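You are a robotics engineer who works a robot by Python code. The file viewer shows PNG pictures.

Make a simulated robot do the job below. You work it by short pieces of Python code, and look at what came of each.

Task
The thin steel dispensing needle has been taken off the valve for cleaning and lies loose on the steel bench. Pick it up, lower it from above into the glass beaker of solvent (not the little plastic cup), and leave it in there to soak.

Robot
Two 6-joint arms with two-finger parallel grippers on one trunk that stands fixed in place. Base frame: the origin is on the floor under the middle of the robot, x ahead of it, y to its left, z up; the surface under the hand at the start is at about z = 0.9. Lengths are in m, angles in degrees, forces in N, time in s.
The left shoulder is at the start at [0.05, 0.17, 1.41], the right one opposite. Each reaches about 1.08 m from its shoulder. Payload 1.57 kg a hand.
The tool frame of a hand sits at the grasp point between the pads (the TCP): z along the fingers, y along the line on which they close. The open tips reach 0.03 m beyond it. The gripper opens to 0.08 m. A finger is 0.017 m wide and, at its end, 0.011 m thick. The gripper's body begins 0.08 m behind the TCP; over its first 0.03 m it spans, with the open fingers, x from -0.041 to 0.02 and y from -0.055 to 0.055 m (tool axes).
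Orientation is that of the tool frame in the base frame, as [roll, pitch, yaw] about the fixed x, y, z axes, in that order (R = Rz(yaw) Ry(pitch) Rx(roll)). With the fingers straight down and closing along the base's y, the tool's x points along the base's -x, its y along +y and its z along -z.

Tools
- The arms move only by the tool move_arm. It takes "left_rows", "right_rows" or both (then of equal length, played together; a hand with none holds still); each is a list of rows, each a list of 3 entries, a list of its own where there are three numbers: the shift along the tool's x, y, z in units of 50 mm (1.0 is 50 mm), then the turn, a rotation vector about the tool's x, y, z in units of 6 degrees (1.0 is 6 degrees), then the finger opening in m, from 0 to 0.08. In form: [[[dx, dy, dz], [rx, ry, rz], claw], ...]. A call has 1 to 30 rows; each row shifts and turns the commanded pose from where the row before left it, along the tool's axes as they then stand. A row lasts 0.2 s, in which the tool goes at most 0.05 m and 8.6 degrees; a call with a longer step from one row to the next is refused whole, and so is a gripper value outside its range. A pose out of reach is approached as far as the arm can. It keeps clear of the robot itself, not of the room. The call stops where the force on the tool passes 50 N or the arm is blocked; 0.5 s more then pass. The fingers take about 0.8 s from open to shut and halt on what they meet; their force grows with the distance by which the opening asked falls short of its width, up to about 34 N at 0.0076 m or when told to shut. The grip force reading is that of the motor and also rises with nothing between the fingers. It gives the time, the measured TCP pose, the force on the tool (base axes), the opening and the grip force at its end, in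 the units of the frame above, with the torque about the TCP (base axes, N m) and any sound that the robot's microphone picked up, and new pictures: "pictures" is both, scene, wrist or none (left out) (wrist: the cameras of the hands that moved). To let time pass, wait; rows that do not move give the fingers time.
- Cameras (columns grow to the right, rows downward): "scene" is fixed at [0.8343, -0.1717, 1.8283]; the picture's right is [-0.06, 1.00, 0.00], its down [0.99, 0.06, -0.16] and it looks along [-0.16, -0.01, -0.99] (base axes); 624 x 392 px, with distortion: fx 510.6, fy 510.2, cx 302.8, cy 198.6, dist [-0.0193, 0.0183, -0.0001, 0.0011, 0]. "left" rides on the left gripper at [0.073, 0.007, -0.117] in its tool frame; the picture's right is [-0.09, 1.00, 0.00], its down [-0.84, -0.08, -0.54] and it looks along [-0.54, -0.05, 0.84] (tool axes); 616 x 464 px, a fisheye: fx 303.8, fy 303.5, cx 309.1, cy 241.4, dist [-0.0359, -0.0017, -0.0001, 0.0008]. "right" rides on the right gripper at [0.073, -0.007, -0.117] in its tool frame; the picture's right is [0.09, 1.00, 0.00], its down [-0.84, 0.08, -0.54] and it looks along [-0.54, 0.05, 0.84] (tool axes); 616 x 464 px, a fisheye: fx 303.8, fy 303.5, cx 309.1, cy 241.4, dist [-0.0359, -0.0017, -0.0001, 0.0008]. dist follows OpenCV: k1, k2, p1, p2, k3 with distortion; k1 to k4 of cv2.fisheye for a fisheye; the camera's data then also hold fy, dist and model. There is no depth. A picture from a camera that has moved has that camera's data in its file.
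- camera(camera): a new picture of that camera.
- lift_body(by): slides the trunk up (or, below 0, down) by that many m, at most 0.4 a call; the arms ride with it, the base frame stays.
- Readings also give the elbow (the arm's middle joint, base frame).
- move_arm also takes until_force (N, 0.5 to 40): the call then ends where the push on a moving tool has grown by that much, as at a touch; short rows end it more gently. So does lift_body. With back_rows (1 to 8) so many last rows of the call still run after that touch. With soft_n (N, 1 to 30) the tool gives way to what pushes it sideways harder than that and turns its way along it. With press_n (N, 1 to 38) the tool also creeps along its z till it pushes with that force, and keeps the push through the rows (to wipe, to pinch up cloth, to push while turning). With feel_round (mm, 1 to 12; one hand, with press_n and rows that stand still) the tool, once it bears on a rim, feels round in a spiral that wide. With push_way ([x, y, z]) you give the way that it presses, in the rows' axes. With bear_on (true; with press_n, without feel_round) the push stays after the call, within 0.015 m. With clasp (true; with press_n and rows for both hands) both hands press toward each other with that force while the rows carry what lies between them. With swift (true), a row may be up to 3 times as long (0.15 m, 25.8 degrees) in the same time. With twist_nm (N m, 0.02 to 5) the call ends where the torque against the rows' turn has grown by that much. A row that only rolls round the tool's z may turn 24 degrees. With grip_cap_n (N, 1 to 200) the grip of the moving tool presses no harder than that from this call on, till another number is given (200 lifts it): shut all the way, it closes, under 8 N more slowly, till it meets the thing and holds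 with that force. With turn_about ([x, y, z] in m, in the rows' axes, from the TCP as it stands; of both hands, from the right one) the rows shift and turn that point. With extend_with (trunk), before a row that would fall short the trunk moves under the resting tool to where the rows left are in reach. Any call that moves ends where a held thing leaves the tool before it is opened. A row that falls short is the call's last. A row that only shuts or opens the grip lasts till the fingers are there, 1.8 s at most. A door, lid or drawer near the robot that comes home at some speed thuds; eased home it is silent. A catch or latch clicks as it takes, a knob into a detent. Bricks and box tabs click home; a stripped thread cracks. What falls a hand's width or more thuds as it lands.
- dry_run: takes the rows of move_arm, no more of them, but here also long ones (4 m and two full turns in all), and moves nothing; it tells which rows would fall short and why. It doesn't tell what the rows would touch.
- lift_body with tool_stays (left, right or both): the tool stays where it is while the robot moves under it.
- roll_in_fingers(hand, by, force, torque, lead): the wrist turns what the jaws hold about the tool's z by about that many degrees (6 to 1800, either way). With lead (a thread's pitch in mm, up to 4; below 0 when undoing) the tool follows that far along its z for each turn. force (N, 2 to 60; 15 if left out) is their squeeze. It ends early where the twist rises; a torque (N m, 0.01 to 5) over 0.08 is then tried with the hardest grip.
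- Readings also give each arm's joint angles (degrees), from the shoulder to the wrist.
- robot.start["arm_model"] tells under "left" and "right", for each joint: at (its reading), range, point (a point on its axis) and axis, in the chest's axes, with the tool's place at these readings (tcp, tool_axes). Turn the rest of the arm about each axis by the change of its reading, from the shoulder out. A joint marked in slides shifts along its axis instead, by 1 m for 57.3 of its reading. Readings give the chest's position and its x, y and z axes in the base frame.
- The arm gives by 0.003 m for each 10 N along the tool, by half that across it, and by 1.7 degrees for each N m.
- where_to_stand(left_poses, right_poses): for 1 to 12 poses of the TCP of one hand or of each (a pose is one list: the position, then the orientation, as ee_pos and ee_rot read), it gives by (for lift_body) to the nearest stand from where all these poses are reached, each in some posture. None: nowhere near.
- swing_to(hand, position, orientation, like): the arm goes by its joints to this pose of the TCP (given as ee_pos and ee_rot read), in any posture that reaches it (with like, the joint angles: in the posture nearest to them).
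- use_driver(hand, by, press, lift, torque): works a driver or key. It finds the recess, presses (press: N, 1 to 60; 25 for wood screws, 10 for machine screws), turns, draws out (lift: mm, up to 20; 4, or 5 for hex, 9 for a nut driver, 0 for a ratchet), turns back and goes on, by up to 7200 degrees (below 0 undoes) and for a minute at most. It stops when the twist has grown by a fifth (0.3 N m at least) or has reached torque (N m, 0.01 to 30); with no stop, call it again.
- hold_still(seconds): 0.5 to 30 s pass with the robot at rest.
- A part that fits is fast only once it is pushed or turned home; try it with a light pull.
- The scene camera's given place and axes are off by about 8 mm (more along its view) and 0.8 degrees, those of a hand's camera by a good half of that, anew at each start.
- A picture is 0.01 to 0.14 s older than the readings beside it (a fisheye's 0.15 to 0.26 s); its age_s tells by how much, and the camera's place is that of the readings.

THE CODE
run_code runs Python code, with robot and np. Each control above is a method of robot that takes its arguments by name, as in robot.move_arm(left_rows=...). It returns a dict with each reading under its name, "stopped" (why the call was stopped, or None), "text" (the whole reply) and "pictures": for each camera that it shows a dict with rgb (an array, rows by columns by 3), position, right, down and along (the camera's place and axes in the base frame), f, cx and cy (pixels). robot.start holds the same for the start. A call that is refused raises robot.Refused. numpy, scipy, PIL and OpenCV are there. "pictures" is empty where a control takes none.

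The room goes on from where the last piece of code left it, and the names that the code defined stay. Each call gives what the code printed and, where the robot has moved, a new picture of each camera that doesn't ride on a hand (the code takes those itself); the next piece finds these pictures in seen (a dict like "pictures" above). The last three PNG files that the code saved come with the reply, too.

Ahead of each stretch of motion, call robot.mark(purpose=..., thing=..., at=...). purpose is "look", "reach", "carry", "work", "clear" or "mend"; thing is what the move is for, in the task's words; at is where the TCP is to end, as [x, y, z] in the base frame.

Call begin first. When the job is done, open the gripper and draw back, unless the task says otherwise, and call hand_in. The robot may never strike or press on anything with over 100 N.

Request:
begin()

```text
The code runs in /workdir/runs/start0.
t: 0.0
left_ee_pos: [0.7928, 0.1698, 1.188]
left_ee_rot: [-180.0, -0.1, -180.0]
left_wrist_force: [-0.8, -0.8, -0.7]
left_wrist_torque: [-0.01, 0.01, 0.02]
left_grip_width: 0.0801
left_gripper_force: 0.1
left_joint angles: [0.0, 0.0, 8.2, 11.3, 0.0, -90.0, 0.0]
left_elbow: [0.6918, 0.17, 1.4109]
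right_ee_pos: [0.6612, -0.3836, 1.1883]
right_ee_rot: [180.0, 0.0, -180.0]
right_wrist_force: [-0.1, 0.0, -0.4]
right_wrist_torque: [-0.02, -0.01, 0.02]
right_grip_width: 0.08
right_gripper_force: 0.1
right_joint angles: [19.3, 0.0, 6.3, 7.8, 0.0, -90.0, -19.3]
right_elbow: [0.5651, -0.3493, 1.4108]
trunk travel left (down, up): [-0.915, 0.055]
chest position: [0.0025, 0.0, 1.409]
chest axes: [[1.0, 0.0, -0.0016], [0.0, 1.0, 0.0003], [0.0016, -0.0003, 1.0]]
at 0 s; pictures: scene
```

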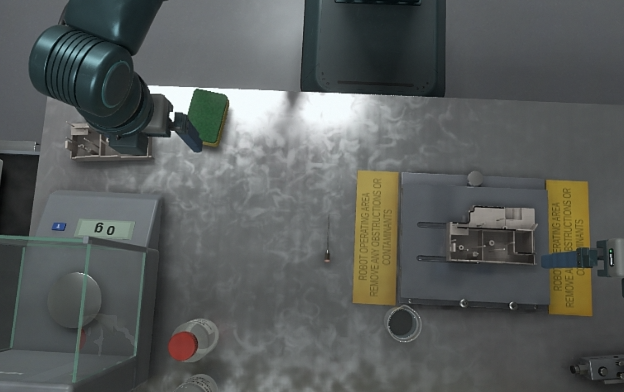

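```python
from PIL import Image
import cv2
print(robot.start.keys())
print(robot.start['arm_model'])
P={}
for c in ['scene','left','right']:
    r=robot.camera(camera=c)
    p=r['pictures'][c]; P[c]=p
    print({k:v for k,v in p.items() if k!='rgb'})
    Image.fromarray(p['rgb']).resize((p['rgb'].shape[1]*2,p['rgb'].shape[0]*2),Image.LANCZOS).save(c+'.png')
```

```text
dict_keys(['stopped', 'text', 't', 'left_ee_pos', 'left_ee_rot', 'left_wrist_force', 'left_wrist_torque', 'left_grip_width', 'left_gripper_force', 'left_joint angles', 'left_elbow', 'right_ee_pos', 'right_ee_rot', 'right_wrist_force', 'right_wrist_torque', 'right_grip_width', 'right_gripper_force', 'right_joint angles', 'right_elbow', 'trunk travel left (down, up)', 'chest position', 'chest axes', 'pictures', 'arm_model'])
{'left': {'at': [0.0, 0.01, 8.24, 11.33, -0.01, -89.97, 0.0], 'range': [[-107.0, 107.0], [0.0, 0.0], [0.0, 14.0], [0.0, 14.0], [-164.0, 164.0], [-115.0, 115.0], [-172.0, 172.0]], 'point': [[0.048, 0.1704, -0.1093], [0.0478, 0.1705, 0.0007], [0.4717, 0.1705, 0.0014], [0.6895, 0.1704, 0.0018], [0.6895, 0.1704, 0.0018], [0.7895, 0.1704, 0.0019], [0.7896, 0.1704, -0.0631]], 'axis': [[-0.0016, 0.0003, 1.0], [0.0, 0.0, 0.0], [1.0, 0.0, 0.0016], [1.0, 0.0, 0.0016], [-1.0, 0.0, -0.0016], [0.0, -1.0, 0.0002], [-0.0022, 0.0002, 1.0]], 'slides': [False, False, True, True, False, False, False], 'tcp': [0.79, 0.1704, -0.2181], 'tool_axes': [[-1.0, 0.0, -0.0022], [0.0, 1.0, -0.0002], [0.0022, -0.0002, -1.0]]}, 'right': {'at': [19.25, 0.01, 6.28, 7.79, 0.01, -89.97, -19.25], 'range': [[-107.0, 107.0], [0.0, 0.0], [0.0, 14.0], [0.0, 14.0], [-164.0, 164.0], [-115.0, 115.0], [-172.0, 172.0]], 'point': [[0.048, -0.1696, -0.1091], [0.0478, -0.1695, 0.0009], [0.4156, -0.298, 0.0015], [0.5628, -0.3494, 0.0017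], [0.5628, -0.3494, 0.0017], [0.6572, -0.3824, 0.0019], [0.6573, -0.3824, -0.0631]], 'axis': [[0.0016, -0.0003, -1.0], [0.0, 0.0, 0.0], [0.9441, -0.3298, 0.0016], [0.9441, -0.3298, 0.0016], [0.9441, -0.3298, 0.0016], [-0.3298, -0.9441, -0.0003], [0.0021, -0.0004, -1.0]], 'slides': [False, False, True, True, False, False, False], 'tcp': [0.6576, -0.3825, -0.2181], 'tool_axes': [[-1.0, 0.0, -0.0021], [0.0, 1.0, -0.0004], [0.0021, -0.0004, -1.0]]}}
{'position': array([ 0.8343, -0.1717,  1.8283]), 'right': array([-0.0561,  0.9984,  0.    ]), 'down': array([ 0.9856,  0.0554, -0.1595]), 'along': array([-0.1592, -0.0089, -0.9872]), 'f': 510.6, 'cx': 302.8, 'cy': 198.6, 'fy': 510.2, 'dist': array([-0.0193,  0.0183, -0.0001,  0.0011,  0.    ]), 'model': 'radial', 'age_s': 0.113}
{'position': array([0.7207, 0.1766, 1.3061]), 'right': array([ 9.190e-02,  9.958e-01, -2.000e-04]), 'down': array([ 0.8377, -0.0772,  0.5405]), 'along': array([ 0.5382, -0.0498, -0.8413]), 'f': 303.8, 'cx': 309.1, 'cy': 241.4, 'fy': 303.5, 'dist': array([-0.0359, -0.0017, -0.0001,  0.0008]), 'model': 'fisheye', 'age_s': 0.251}
{'position': array([ 0.5888, -0.3911,  1.3064]), 'right': array([-9.110e-02,  9.959e-01,  6.000e-04]), 'down': array([0.8377, 0.0763, 0.5408]), 'along': array([ 0.5385,  0.0497, -0.8411]), 'f': 303.8, 'cx': 309.1, 'cy': 241.4, 'fy': 303.5, 'dist': array([-0.0359, -0.0017, -0.0001,  0.0008]), 'model': 'fisheye', 'age_s': 0.207}
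at 0 s; pictures: scene.png, left.png, right.png
```

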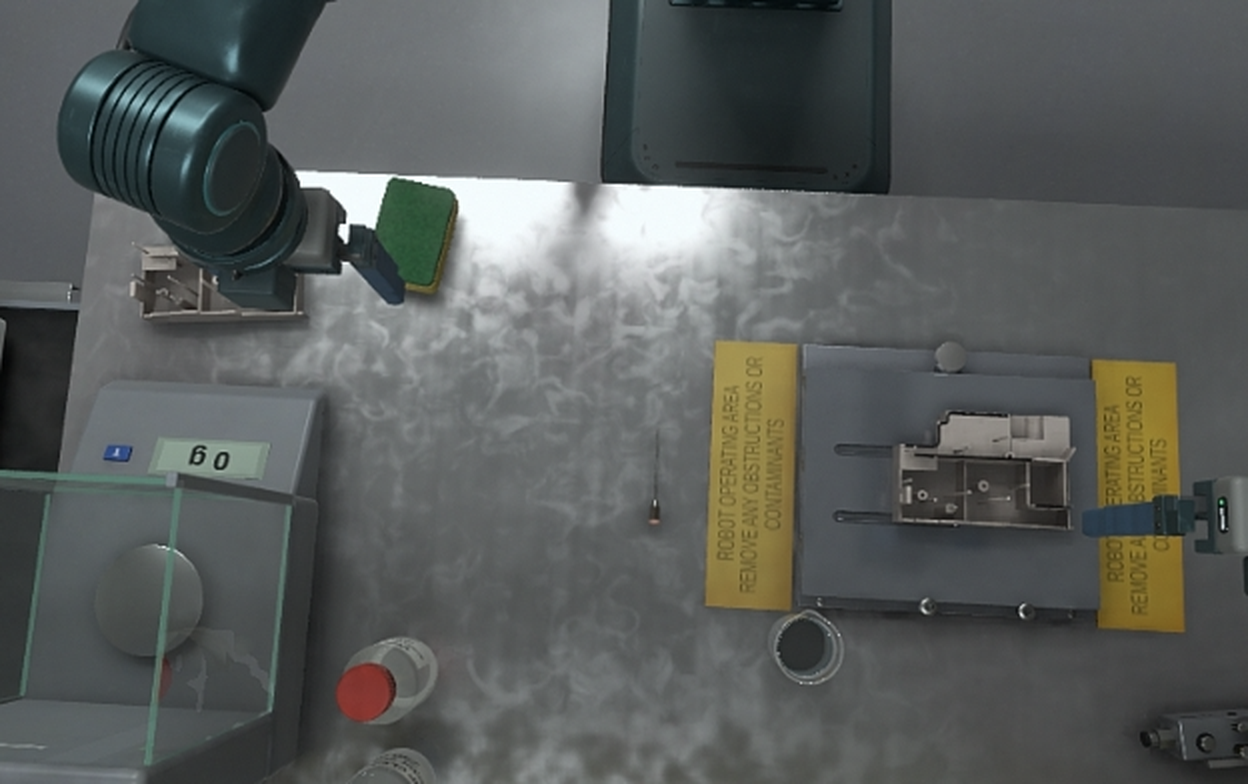

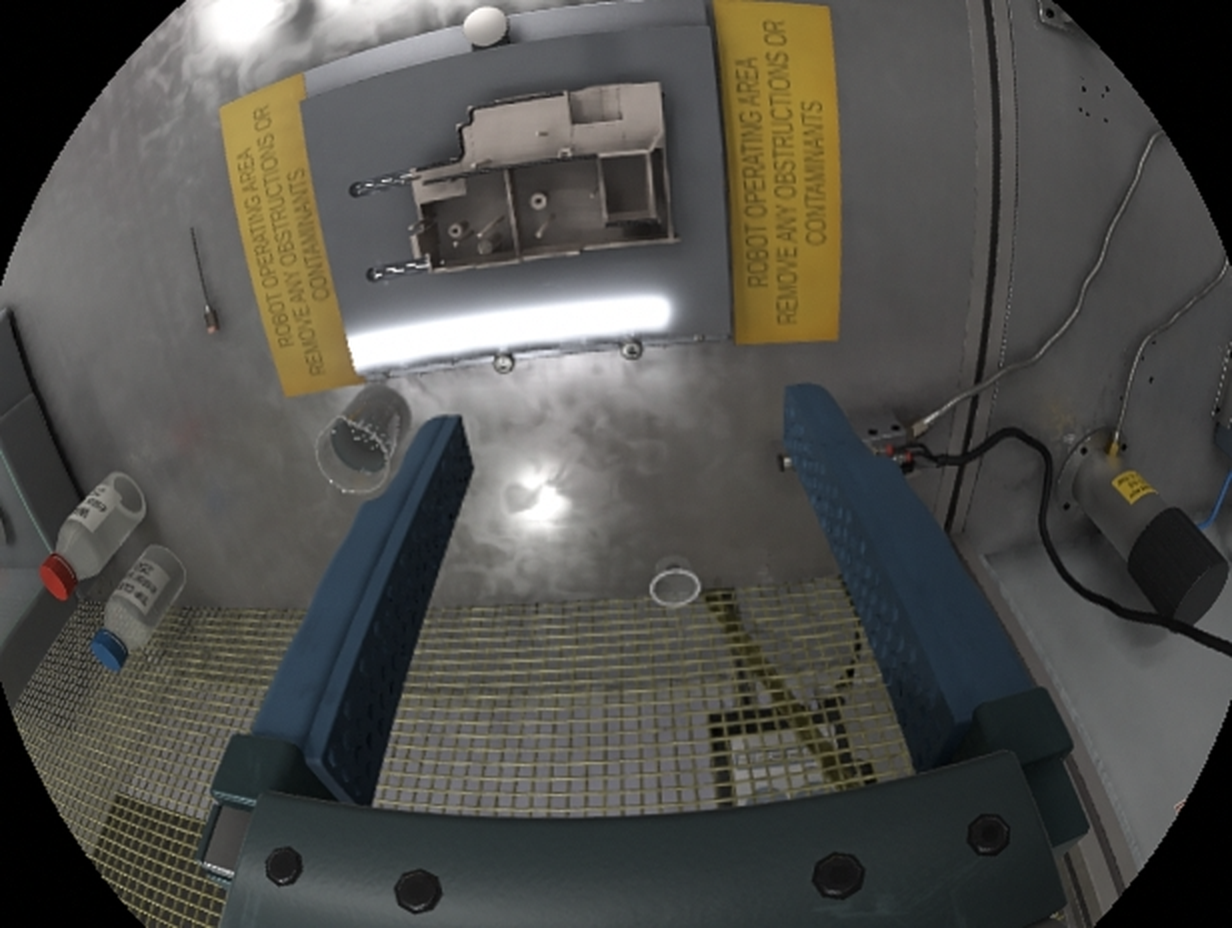

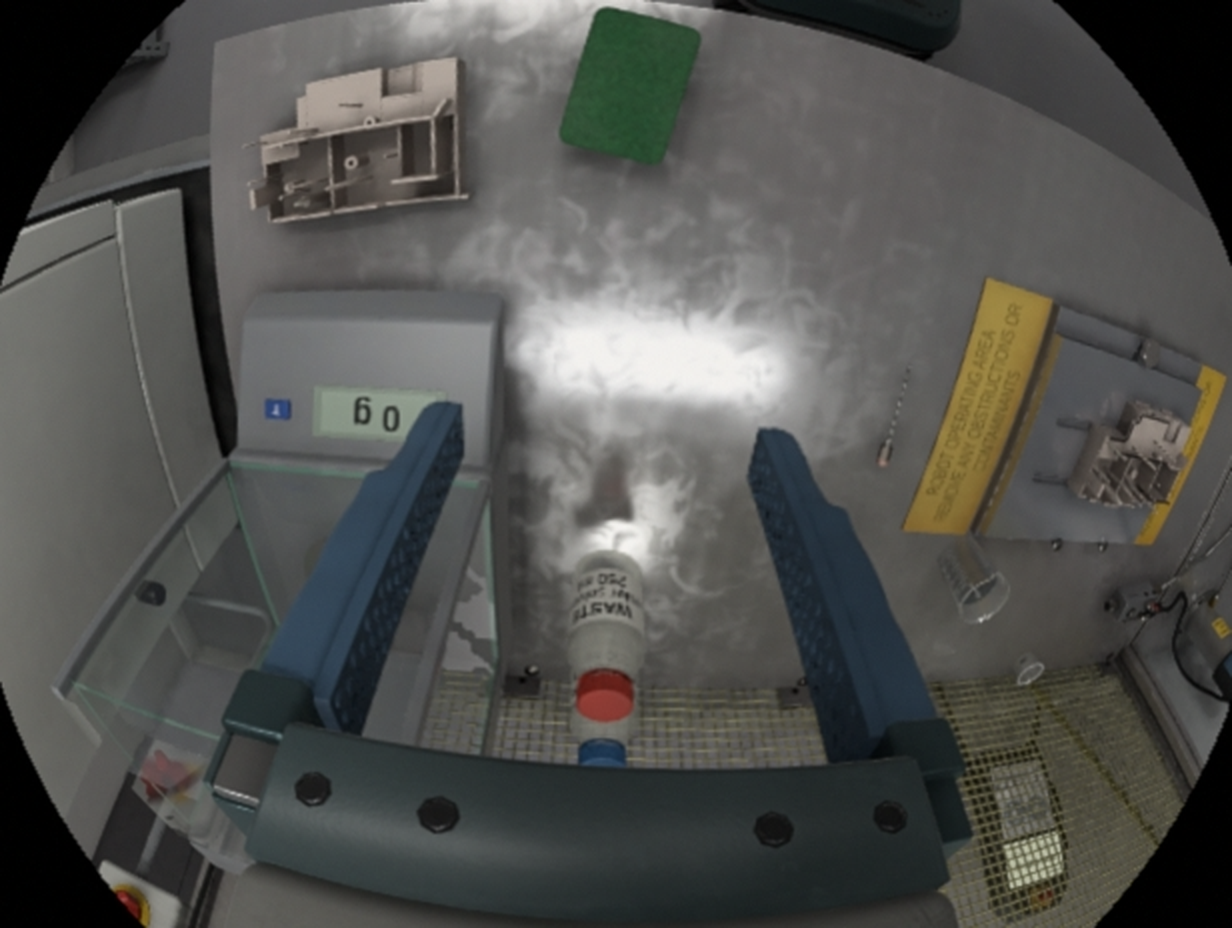

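```python
def crop(p,cx,cy,h,s=8):
    im=Image.fromarray(p['rgb']).crop((cx-h,cy-h,cx+h,cy+h)).resize((2*h*s,2*h*s),Image.BICUBIC)
    return im
def hcat(ims):
    W=sum(i.width for i in ims);H=max(i.height for i in ims)
    o=Image.new('RGB',(W,H));x=0
    for i in ims:o.paste(i,(x,0));x+=i.width
    return o
hcat([crop(P['scene'],328,240,35),crop(P['left'],102,140,35),crop(P['right'],448,208,35)]).save('a.png')
hcat([crop(P['scene'],403,324,35),crop(P['left'],182,220,35),crop(P['right'],487,290,35)]).save('b.png')
hcat([crop(P['left'],337,290,35),crop(P['right'],514,334,35)]).save('c.png')
```

```text
at 0 s; pictures: a.png, b.png, c.png
```

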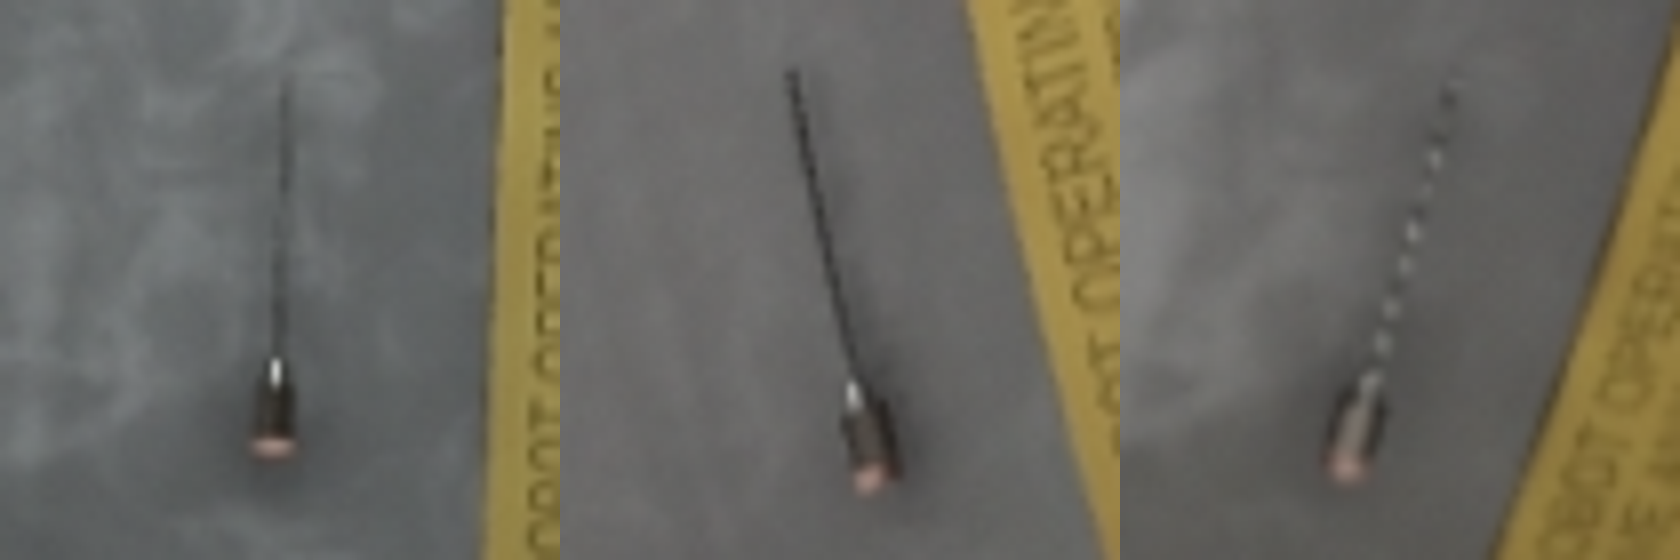

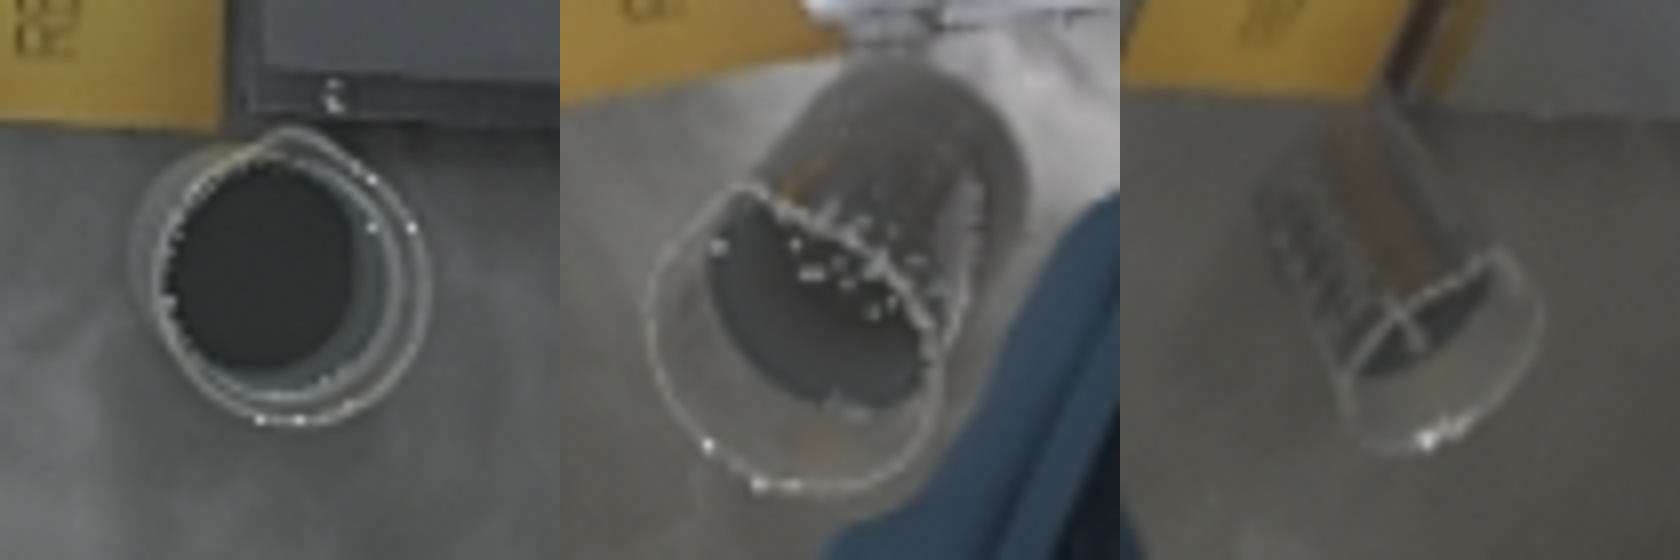

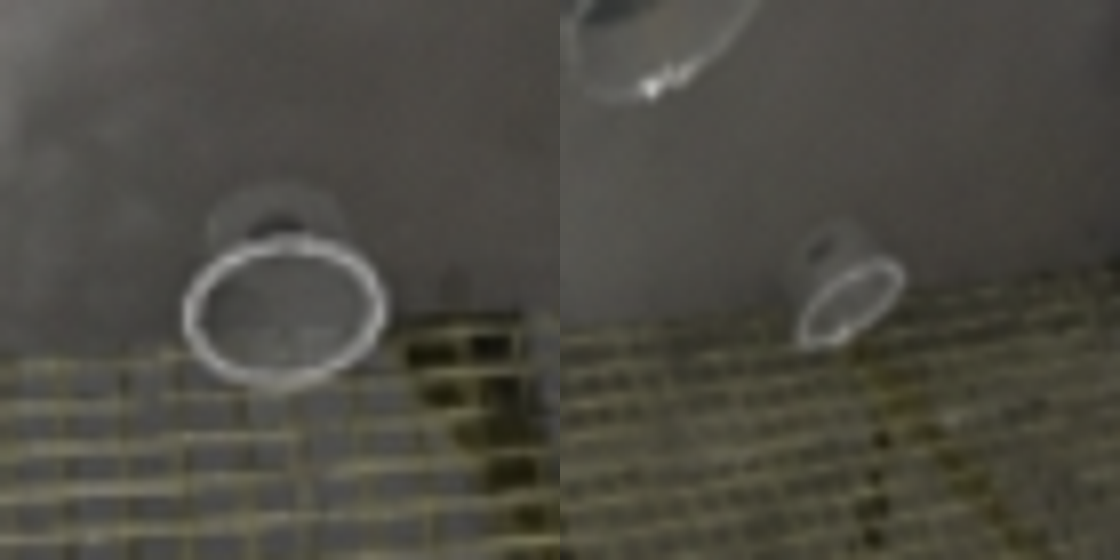

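```python
from scipy.spatial.transform import Rotation as Rot
from scipy.optimize import least_squares
def K(p): return np.array([[p['f'],0,p['cx']],[0,p['fy'],p['cy']],[0,0,1.]])
def ray(p,uv):
    pt=np.array([[uv]],float)
    if p['model']=='fisheye': n=cv2.fisheye.undistortPoints(pt,K(p),np.array(p['dist'],float))[0,0]
    else: n=cv2.undistortPoints(pt,K(p),np.array(p['dist'],float))[0,0]
    d=n[0]*np.array(p['right'])+n[1]*np.array(p['down'])+np.array(p['along'])
    return np.array(p['position']),d/np.linalg.norm(d)
def proj(p,X):
    X=np.atleast_2d(X)-p['position']
    c=np.stack([X@p['right'],X@p['down'],X@p['along']],1)
    if p['model']=='fisheye':
        r=np.hypot(c[:,0],c[:,1]); th=np.arctan2(r,c[:,2]); k=p['dist']
        td=th*(1+k[0]*th**2+k[1]*th**4+k[2]*th**6+k[3]*th**8)
        return np.stack([p['f']*td*c[:,0]/r+p['cx'],p['fy']*td*c[:,1]/r+p['cy']],1)
    return cv2.projectPoints(c,np.zeros(3),np.zeros(3),K(p),np.array(p['dist'],float))[0][:,0]
def onz(p,uv,z):
    o,d=ray(p,uv); return o+d*(z-o[2])/d[2]
def tri(obs):
    A=np.zeros((3,3));b=np.zeros(3)
    rs=[ray(p,uv) for p,uv in obs]
    for o,d in rs:
        M=np.eye(3)-np.outer(d,d);A+=M;b+=M@o
    X=np.linalg.solve(A,b)
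    return X,[round(float(np.linalg.norm(np.cross(X-o,d))),4) for o,d in rs]
def uc(cx,cy,h,x,y,s=8): return (cx-h+(x+.5)/s-.5,cy-h+(y+.5)/s-.5)
np.set_printoptions(precision=4,suppress=True)
S,L,R=P['scene'],P['left'],P['right']
hub=[(S,uc(328,240,35,273,445)),(L,uc(102,140,35,872-560,478)),(R,uc(448,208,35,1347-1120,467))]
tip=[(S,uc(328,240,35,287,75)),(L,uc(102,140,35,791-560,68)),(R,uc(448,208,35,1456-1120,78))]
neck=[(S,uc(328,240,35,276,372)),(L,uc(102,140,35,854-560,392)),(R,uc(448,208,35,1370-1120,385))]
rim=[(S,uc(403,324,35,293,285)),(L,uc(182,220,35,795-560,352)),(R,uc(487,290,35,1445-1120,360))]
spout=[(S,uc(403,324,35,290,130)),(L,uc(182,220,35,745-560,186)),(R,uc(487,290,35,1500-1120,252))]
for n,o in dict(hub=hub,tip=tip,neck=neck,rim=rim,spout=spout).items():
    print(n,tri(o),[onz(p,uv,0.9) for p,uv in o])
# yellow label corners
c1=[(S,(705/2-.25,606/2-.25)),(L,(286/2-.25,397/2-.25)),(R,(903/2-.25,530/2-.25))]
c2=[(S,(715/2-.25,341/2-.25)),(L,(220/2-.25,107/2-.25)),(R,(988/2-.25,278/2-.25))]
print(tri(c1),tri(c2))
```

```text
hub (array([ 0.7973, -0.1464,  0.917 ]), [0.0151, 0.0061, 0.012]) [array([ 0.7948, -0.1307,  0.9   ]), array([ 0.7989, -0.1682,  0.9   ]), array([ 0.8082, -0.1493,  0.9   ])]
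tip (array([ 0.7128, -0.146 ,  0.911 ]), [0.014, 0.0066, 0.0117]) [array([ 0.7104, -0.1316,  0.9   ]), array([ 0.7086, -0.1622,  0.9   ]), array([ 0.7196, -0.1519,  0.9   ])]
neck (array([ 0.7799, -0.1463,  0.9147]), [0.0149, 0.0066, 0.0115]) [array([ 0.7783, -0.1308,  0.9   ]), array([ 0.7797, -0.1664,  0.9   ]), array([ 0.7886, -0.1503,  0.9   ])]
rim (array([ 0.8974, -0.0163,  0.9721]), [0.014, 0.006, 0.0105]) [array([0.9  , 0.012, 0.9  ]), array([ 0.9348, -0.066 ,  0.9   ]), array([0.9642, 0.0484, 0.9   ])]
spout (array([ 0.8662, -0.0166,  0.9706]), [0.0132, 0.0059, 0.01]) [array([0.8662, 0.0105, 0.9   ]), array([ 0.8958, -0.0651,  0.9   ]), array([0.9251, 0.0469, 0.9   ])]
(array([ 0.8687, -0.097 ,  0.9101]), [0.0146, 0.0062, 0.0108]) (array([ 0.6295, -0.0963,  0.9122]), [0.013, 0.0072, 0.0112])
at 0 s; pictures: none, as the robot has not moved
```

```python
def Rm(e): return Rot.from_euler('xyz',e,degrees=True)
Rdown=Rot.from_matrix(np.diag([-1.,1,-1]))
def ori(tilt,yaw=0): # tilt>0: fingers swing forward
    return Rot.from_euler('z',yaw,degrees=True)*Rot.from_euler('y',-tilt,degrees=True)*Rdown
def eul(R): return list(map(float,R.as_euler('xyz',degrees=True)))
def row(p0,R0,p1,R1,g):
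    return [list(map(float,R0.inv().apply(np.array(p1)-p0)/0.05)),list(map(float,np.degrees((R0.inv()*R1).as_rotvec())/6)),float(g)]
st=robot.start
pr,Rr=np.array(st['right_ee_pos']),Rm(st['right_ee_rot'])
pl,Rl=np.array(st['left_ee_pos']),Rm(st['left_ee_rot'])
for tgt,t in [([0.8,-0.15,1.188],0),([0.8,-0.15,1.15],0),([0.8,-0.15,1.0],0),([0.8,-0.15,0.93],-15)]:
    print(tgt,t,robot.dry_run(right_rows=[row(pr,Rr,tgt,ori(t),0.03)])['text'])
print(robot.where_to_stand(right_poses=[[0.8,-0.15,0.93]+eul(ori(-15))])['text'])
print(robot.where_to_stand(right_poses=[[0.89,-0.02,0.99]+eul(ori(50,10))])['text'])
print(robot.where_to_stand(right_poses=[[0.8,-0.15,0.93]+eul(ori(-15)),[0.89,-0.02,1.08]+eul(ori(50,10))])['text'])
```

```text
[0.8, -0.15, 1.188] 0 every row is in reach
[0.8, -0.15, 1.15] 0 right hand would fall short: row 1 (row 1: the arm can't take that pose from this posture; short by 0.263 m and 0.0 degrees; no clear posture reaches the last pose from here; with extend_with the robot looks for a place from which the rows are in reach)
[0.8, -0.15, 1.0] 0 right hand would fall short: row 1 (row 1: the arm can't take that pose from this posture; short by 0.329 m and 0.0 degrees; no clear posture reaches the last pose from here; with extend_with the robot looks for a place from which the rows are in reach)
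[0.8, -0.15, 0.93] -15 right hand would fall short: row 1 (row 1: the arm can't take that pose from this posture; short by 0.374 m and 15.0 degrees; no clear posture reaches the last pose from here; with extend_with the robot looks for a place from which the rows are in reach)
by: None
by: None
by: None
at 0 s; pictures: scene
```

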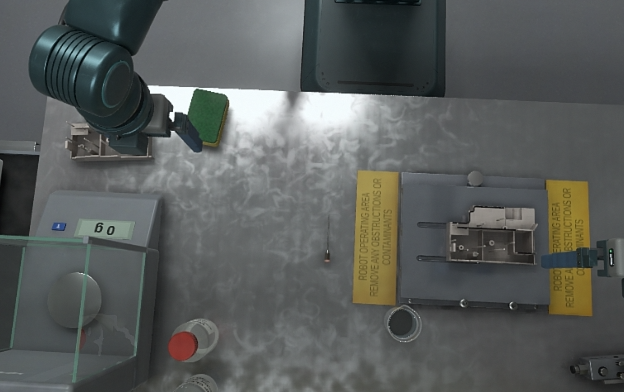

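```python
for dz in [0.03,0.01,-0.003,-0.01,-0.02,-0.03,-0.05,-0.1]:
    print(dz,robot.dry_run(right_rows=[row(pr,Rr,pr+[0,0,dz],Rr,0.03)])['text'])
for dz in [-0.01,-0.03,-0.1]:
    print('both',dz,robot.dry_run(right_rows=[row(pr,Rr,pr+[0,0,dz],Rr,0.03)],left_rows=[row(pl,Rl,pl+[0,0,dz],Rl,0.08)])['text'])
print('many',robot.dry_run(right_rows=[[[0,0,0.2],[0,0,0],0.03]]*10)['text'])
print('many both',robot.dry_run(right_rows=[[[0,0,0.2],[0,0,0],0.03]]*10,left_rows=[[[0,0,0.2],[0,0,0],0.03]]*10)['text'])
for z in [1.188,1.15,1.1,1.05,1.0,0.95,0.938,0.93]:
    print(z,robot.where_to_stand(right_poses=[[0.8,-0.15,z]+eul(ori(0))])['text'], robot.where_to_stand(left_poses=[[0.8,-0.15,z]+eul(ori(0))])['text'])
```

```text
0.03 right hand would fall short: row 1 (row 1: the arm can't take that pose from this posture; short by 0.03 m and 0.0 degrees; no clear posture reaches the last pose from here; it does with the tool turned by [-30.0, 0.0, 0.0] degrees about the base axes; with extend_with the robot looks for a place from which the rows are in reach)
0.01 right hand would fall short: row 1 (row 1: the arm can't take that pose from this posture; short by 0.01 m and 0.0 degrees; no clear posture reaches the last pose from here; with extend_with the robot looks for a place from which the rows are in reach)
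-0.003 every row is in reach
-0.01 right hand would fall short: row 1 (row 1: the arm can't take that pose from this posture; short by 0.01 m and 0.0 degrees; no clear posture reaches the last pose from here; with extend_with the robot looks for a place from which the rows are in reach)
-0.02 right hand would fall short: row 1 (row 1: the arm can't take that pose from this posture; short by 0.02 m and 0.0 degrees; no clear posture reaches the last pose from here; with extend_with the robot looks for a place from which the rows are in reach)
-0.03 right hand would fall short: row 1 (row 1: the arm can't take that pose from this posture; short by 0.03 m and 0.0 degrees; no clear posture reaches the last pose from here; with extend_with the robot looks for a place from which the rows are in reach)
-0.05 right hand would fall short: row 1 (row 1: the arm can't take that pose from this posture; short by 0.049 m and 0.0 degrees; the last pose is in reach with the trunk moved by -0.05 m; with extend_with the robot looks for a place from which the rows are in reach)
-0.1 right hand would fall short: row 1 (row 1: the arm can't take that pose from this posture; short by 0.099 m and 0.0 degrees; the last pose is in reach with the trunk moved by -0.1 m; with extend_with the robot looks for a place from which the rows are in reach)
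both -0.01 left hand would fall short: row 1 (row 1: the arm can't take that pose from this posture; short by 0.01 m and 0.0 degrees; no clear posture reaches the last pose from here; with extend_with the robot looks for a place from which the rows are in reach)
right hand would fall short: row 1 (row 1: the arm can't take that pose from this posture; short by 0.01 m and 0.0 degrees; no clear posture reaches the last pose from here; with extend_with the robot looks for a place from which the rows are in reach)
both -0.03 left hand would fall short: row 1 (row 1: the arm can't take that pose from this posture; short by 0.03 m and 0.0 degrees; no clear posture reaches the last pose from here; with extend_with the robot looks for a place from which the rows are in reach)
right hand would fall short: row 1 (row 1: the arm can't take that pose from this posture; short by 0.03 m and 0.0 degrees; no clear posture reaches the last pose from here; with extend_with the robot looks for a place from which the rows are in reach)
both -0.1 left hand would fall short: row 1 (row 1: the arm can't take that pose from this posture; short by 0.1 m and 0.0 degrees; the last pose is in reach with the trunk moved by -0.1 m; with extend_with the robot looks for a place from which the rows are in reach)
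right hand would fall short: row 1 (row 1: the arm can't take that pose from this posture; short by 0.1 m and 0.0 degrees; the last pose is in reach with the trunk moved by -0.1 m; with extend_with the robot looks for a place from which the rows are in reach)
many right hand would fall short: row 1, 2, 3, 4, 5, 6, 7, 8, 9, 10 (row 1: the arm can't take that pose from this posture; short by 0.01 m and 0.0 degrees; the last pose is in reach with the trunk moved by -0.1 m; with extend_with the robot looks for a place from which the rows are in reach)
many both left hand would fall short: row 1, 2, 3, 4, 5, 6, 7, 8, 9, 10 (row 1: the arm can't take that pose from this posture; short by 0.01 m and 0.0 degrees; the last pose is in reach with the trunk moved by -0.1 m; with extend_with the robot looks for a place from which the rows are in reach)
right hand would fall short: row 1, 2, 3, 4, 5, 6, 7, 8, 9, 10 (row 1: the arm can't take that pose from this posture; short by 0.01 m and 0.0 degrees; the last pose is in reach with the trunk moved by -0.1 m; with extend_with the robot looks for a place from which the rows are in reach)
1.188 by: None by: None
1.15 by: None by: None
1.1 by: None by: None
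1.05 by: None by: None
1.0 by: None by: None
0.95 by: None by: None
0.938 by: None by: None
0.93 by: None by: None
at 0 s; pictures: scene
```

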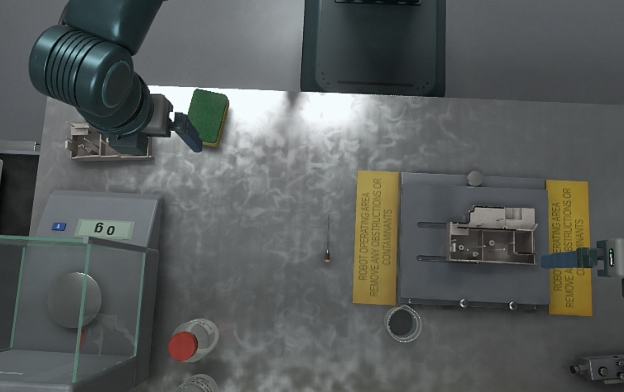

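```python
h=lambda x,y:(x/2-.25,y/2-.25)
for n,o in dict(hub=hub,tip=tip,neck=neck,rim=rim,spout=spout,c1=c1,c2=c2).items():
    print(n,tri(o[1:]))
pts=dict(knob=[(S,h(950,357)),(L,h(485,26)),(R,h(1151,353))],
 pin1=[(S,h(927,606)),(L,h(504,363)),(R,h(1057,545))],
 pin2=[(S,h(1025,611)),(L,h(631,349)),(R,h(1103,546))],
 partc=[(S,h(1070,528)),(L,h(678,240)),(R,h(1170,505))],
 partd=[(S,h(893,520)),(L,h(428,272)),(R,h(1090,505))],
 valve=[(S,h(1146,739)),(L,h(782,462)),(R,h(1108,606))],
 cup=[(L,h(675,587)),(R,h(1031,674))])
for n,o in pts.items(): print(n,tri(o),tri(o[-2:]))
print('bench far edge',onz(L,h(560,598),0.9),'near',onz(S,h(650,186),0.9))
hcat([crop(P['left'],215,250,60,5),crop(P['left'],420,240,60,5)]).save('a.png')
hcat([crop(P['right'],205,245,60,5),crop(P['right'],400,255,60,5)]).save('b.png')
hcat([crop(P['scene'],150,115,60,5),crop(P['scene'],564,260,60,5)]).save('c.png')
```

```text
hub (array([ 0.7983, -0.1575,  0.9139]), [0.0022, 0.0022])
tip (array([ 0.7127, -0.1565,  0.9087]), [0.0041, 0.0041])
neck (array([ 0.7802, -0.1573,  0.9121]), [0.0023, 0.0023])
rim (array([ 0.8999, -0.0257,  0.9682]), [0.001, 0.001])
spout (array([ 0.8682, -0.0258,  0.967 ]), [0.0012, 0.0012])
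c1 (array([ 0.8702, -0.1071,  0.9068]), [0.001, 0.001])
c2 (array([ 0.629 , -0.1059,  0.9104]), [0.005, 0.005])
knob (array([0.6387, 0.112 , 0.9332]), [0.0127, 0.008, 0.011]) (array([0.639 , 0.1038, 0.9307]), [0.0062, 0.0062])
pin1 (array([0.8602, 0.0927, 0.9307]), [0.0142, 0.006, 0.0106]) (array([0.8632, 0.0849, 0.926 ]), [0.0028, 0.0028])
pin2 (array([0.8604, 0.1781, 0.9287]), [0.014, 0.0064, 0.0099]) (array([0.8633, 0.1712, 0.9244]), [0.0032, 0.0032])
partc (array([0.783 , 0.2092, 0.9643]), [0.0067, 0.0052, 0.0024]) (array([0.7816, 0.2042, 0.9645]), [0.0007, 0.0007])
partd (array([0.7868, 0.0609, 0.9655]), [0.006, 0.0051, 0.007]) (array([0.7872, 0.0569, 0.964 ]), [0.0049, 0.0049])
valve (array([0.9643, 0.2862, 0.9164]), [0.0143, 0.0062, 0.0097]) (array([0.9686, 0.2808, 0.9118]), [0.0031, 0.0031])
cup (array([1.0782, 0.192 , 0.9219]), [0.0015, 0.0015]) (array([1.0782, 0.192 , 0.9219]), [0.0015, 0.0015])
bench far edge [1.1008 0.0871 0.9   ] near [ 0.478  -0.1498  0.9   ]
at 0 s; pictures: a.png, b.png, c.png
```

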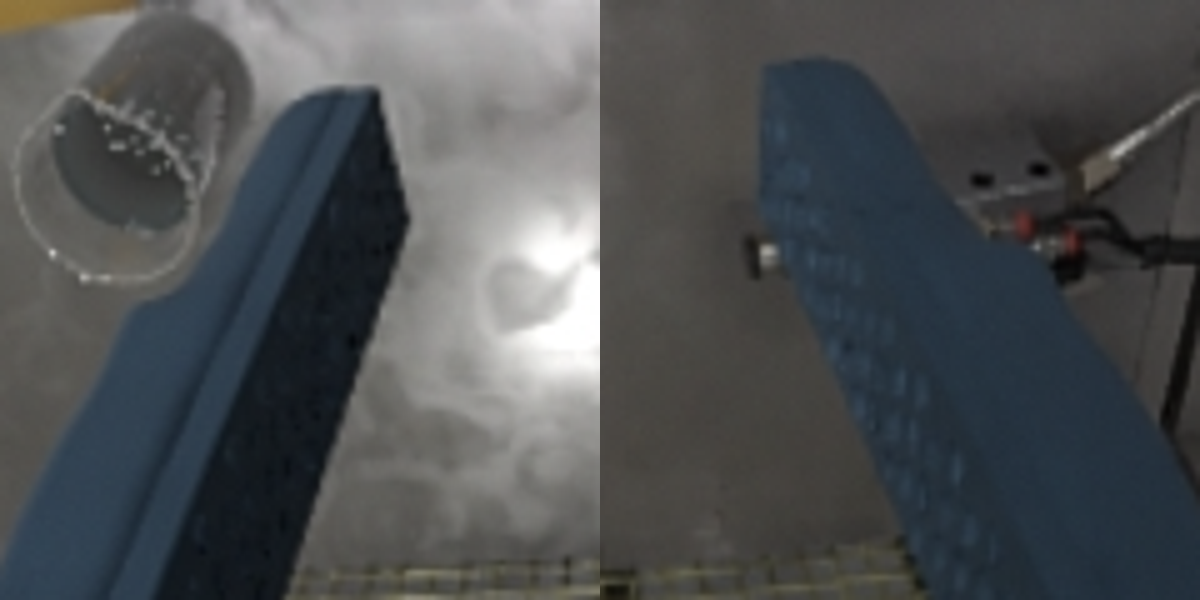

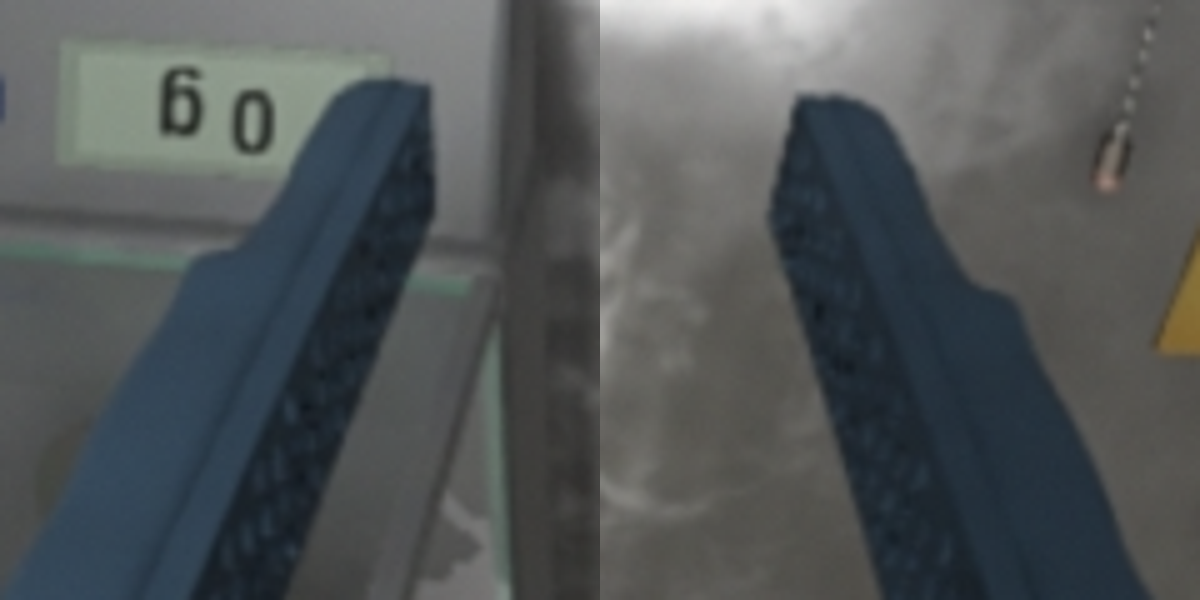

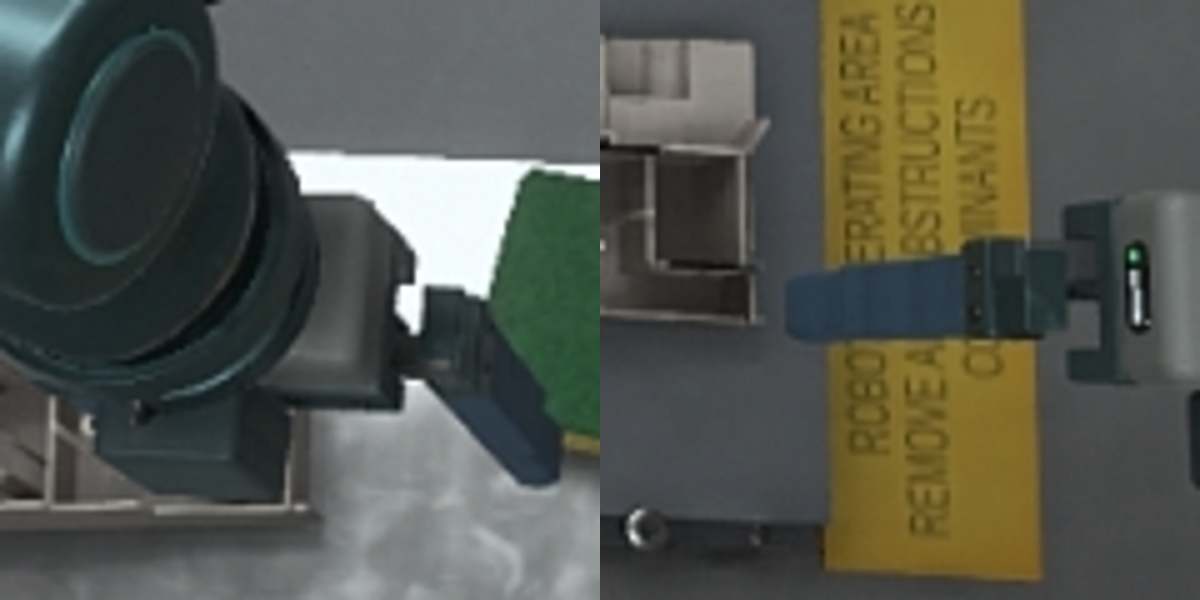

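```python
LW=0.22
def wrist(p,R): return np.array(p)-R.apply([0,0,LW])
def ease(n):
    t=np.linspace(0,1,n+1); return 0.35*t+0.65*(3*t**2-2*t**3)
def path(p0,R0,xy1,R1,g0,g1,n):
    # wrist centre stays at its height; TCP ends at xy1
    W0=wrist(p0,R0); W1=np.array([xy1[0],xy1[1],0])-R1.apply([0,0,LW]); W1[2]=W0[2]
    rv=(R0.inv()*R1).as_rotvec(); rows=[]; pp,Rp=np.array(p0),R0
    for s in ease(n)[1:]:
        Rs=R0*Rot.from_rotvec(rv*s); ps=W0+(W1-W0)*s+Rs.apply([0,0,LW])
        rows.append(row(pp,Rp,ps,Rs,g1)); pp,Rp=ps,Rs
    return rows,pp
RL=Rot.from_euler('z',15,degrees=True)*Rot.from_euler('x',-75,degrees=True)*Rdown
WL=np.array([0.768,0.362,0])
lrows,pe=path(pl,Rl,(WL+RL.apply([0,0,LW]))[:2],RL,0.08,0.08,13);print(pe,eul(RL))
rrows,pe2=path(pr,Rr,[0.799,-0.155],ori(-15),0.08,0.03,13);print(pe2)
print(max(np.linalg.norm(r[1]) for r in lrows)*6,max(np.linalg.norm(r[0]) for r in rrows))
print(robot.dry_run(left_rows=lrows,right_rows=rrows)['text'])
# finger corner check of the hand cameras
def toolpts(p,Rt,pts): return np.array(p)+Rt.apply(pts)
cs=np.array([[0.0085,-0.04,0.03],[-0.0085,-0.04,0.03],[0.0085,0.04,0.03],[-0.0085,0.04,0.03]])
obsR=np.array([uc(205,245,60,430,87,5),uc(205,245,60,435,215,5),uc(400,255,60,200,96,5),uc(400,255,60,168,218,5)])
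obsL=np.array([uc(215,250,60,378,89,5),uc(215,250,60,411,220,5),uc(420,240,60,163,68,5),uc(420,240,60,159,208,5)])
print(proj(R,toolpts(pr,Rr,cs)),obsR);print(proj(L,toolpts(pl,Rl,cs)),obsL)
```

```text
[0.823  0.1567 1.3511] [-105.0, 0.0, -165.00000000000003]
[ 0.799  -0.155   1.1958]
7.763551920653701 0.5433645433423137
every row is in reach
[[237.6063 187.2066]
 [238.1182 215.0437]
 [384.6978 199.5486]
 [378.6543 226.2316]] [[230.6 202. ]
 [231.6 227.6]
 [379.6 213.8]
 [373.2 238.2]]
[[234.5716 199.0066]
 [240.6057 225.7337]
 [381.8438 186.5758]
 [381.2994 214.4239]] [[230.2 207.4]
 [236.8 233.6]
 [392.2 193.2]
 [391.4 221.2]]
at 0 s; pictures: scene
```

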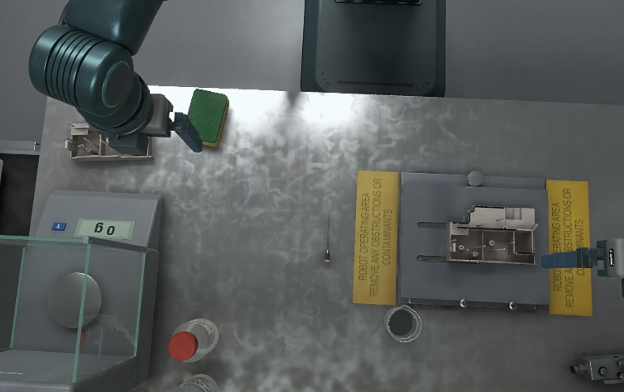

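```python
V=[dict(cam='right',p=R,pos=pr,R=Rr),dict(cam='left',p=L,pos=pl,R=Rl)]
def snap(cams=('right','left'),save=True):
    global cur
    out={}
    for c in cams:
        r=robot.camera(camera=c); p=r['pictures'][c]
        if c!='scene':
            V.append(dict(cam=c,p=p,pos=np.array(cur[c+'_ee_pos']),R=Rm(cur[c+'_ee_rot']))); print('view',len(V)-1,c)
        out[c]=p
        if save: Image.fromarray(p['rgb']).resize((p['rgb'].shape[1]*2,p['rgb'].shape[0]*2),Image.LANCZOS).save(c+'.png')
    return out
robot.mark(purpose='reach',thing='dispensing needle',at=[0.799,-0.155,0.935])
cur=robot.move_arm(left_rows=lrows,right_rows=rrows); print(cur['text'])
o=snap(save=False)
Image.fromarray(o['right']['rgb']).resize((1232,928),Image.LANCZOS).save('a.png')
if cur['stopped'] is None and cur['left_ee_pos'][2]>1.33:
    cur=robot.lift_body(by=-0.21); print(cur['text'])
    o=snap()
```

```text
t: 3.2
left_ee_pos: [0.8242, 0.1588, 1.3527]
left_ee_rot: [-104.9, -0.1, -164.9]
left_wrist_force: [0.7, -0.1, -0.3]
left_wrist_torque: [-0.02, 0.01, 0.01]
left_grip_width: 0.0801
left_gripper_force: 0.0
left_joint angles: [15.1, 0.0, 8.3, 11.2, 75.1, -90.0, -0.1]
left_elbow: [0.6697, 0.3365, 1.4108]
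right_ee_pos: [0.8, -0.1522, 1.1962]
right_ee_rot: [-179.9, -15.3, 179.9]
right_wrist_force: [-0.1, -0.6, 0.9]
right_wrist_torque: [-0.03, 0.0, -0.01]
right_grip_width: 0.0306
right_gripper_force: 0.0
right_joint angles: [-1.2, 0.0, 10.9, 12.3, 0.3, -105.2, 1.3]
right_elbow: [0.7553, -0.1569, 1.4085]
left joints allow a turn about the tool's z of: [170.0, -170.0]
right joints allow a turn about the tool's z of: [170.0, -170.0]
trunk travel left (down, up): [-0.915, 0.055]
chest position: [0.0023, 0.0006, 1.4089]
chest axes: [[1.0, 0.0, -0.0018], [0.0, 1.0, -0.0002], [0.0018, 0.0002, 1.0]]
view 2 right
view 3 left
t: 6.2
left_ee_pos: [0.8229, 0.1588, 1.1409]
left_ee_rot: [-104.9, -0.1, -164.9]
left_wrist_force: [-0.3, 0.3, -1.0]
left_wrist_torque: [0.0, 0.01, 0.02]
left_grip_width: 0.0801
left_gripper_force: 0.0
left_joint angles: [15.1, 0.0, 8.3, 11.2, 75.1, -90.0, -0.1]
left_elbow: [0.6685, 0.3368, 1.1985]
right_ee_pos: [0.7984, -0.1523, 0.9858]
right_ee_rot: [-179.9, -15.3, 179.9]
right_wrist_force: [0.1, 0.4, -0.3]
right_wrist_torque: [0.01, 0.02, -0.04]
right_grip_width: 0.0306
right_gripper_force: 0.0
right_joint angles: [-1.2, 0.0, 10.9, 12.3, 0.3, -105.2, 1.2]
right_elbow: [0.7536, -0.1547, 1.1991]
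trunk travel left (down, up): [-0.705, 0.265]
chest position: [0.0021, 0.0008, 1.1994]
chest axes: [[1.0, 0.0, -0.0018], [0.0, 1.0, -0.0003], [0.0018, 0.0003, 1.0]]
view 4 right
view 5 left
at 6 s; pictures: scene, a.png, right.png, left.png
```

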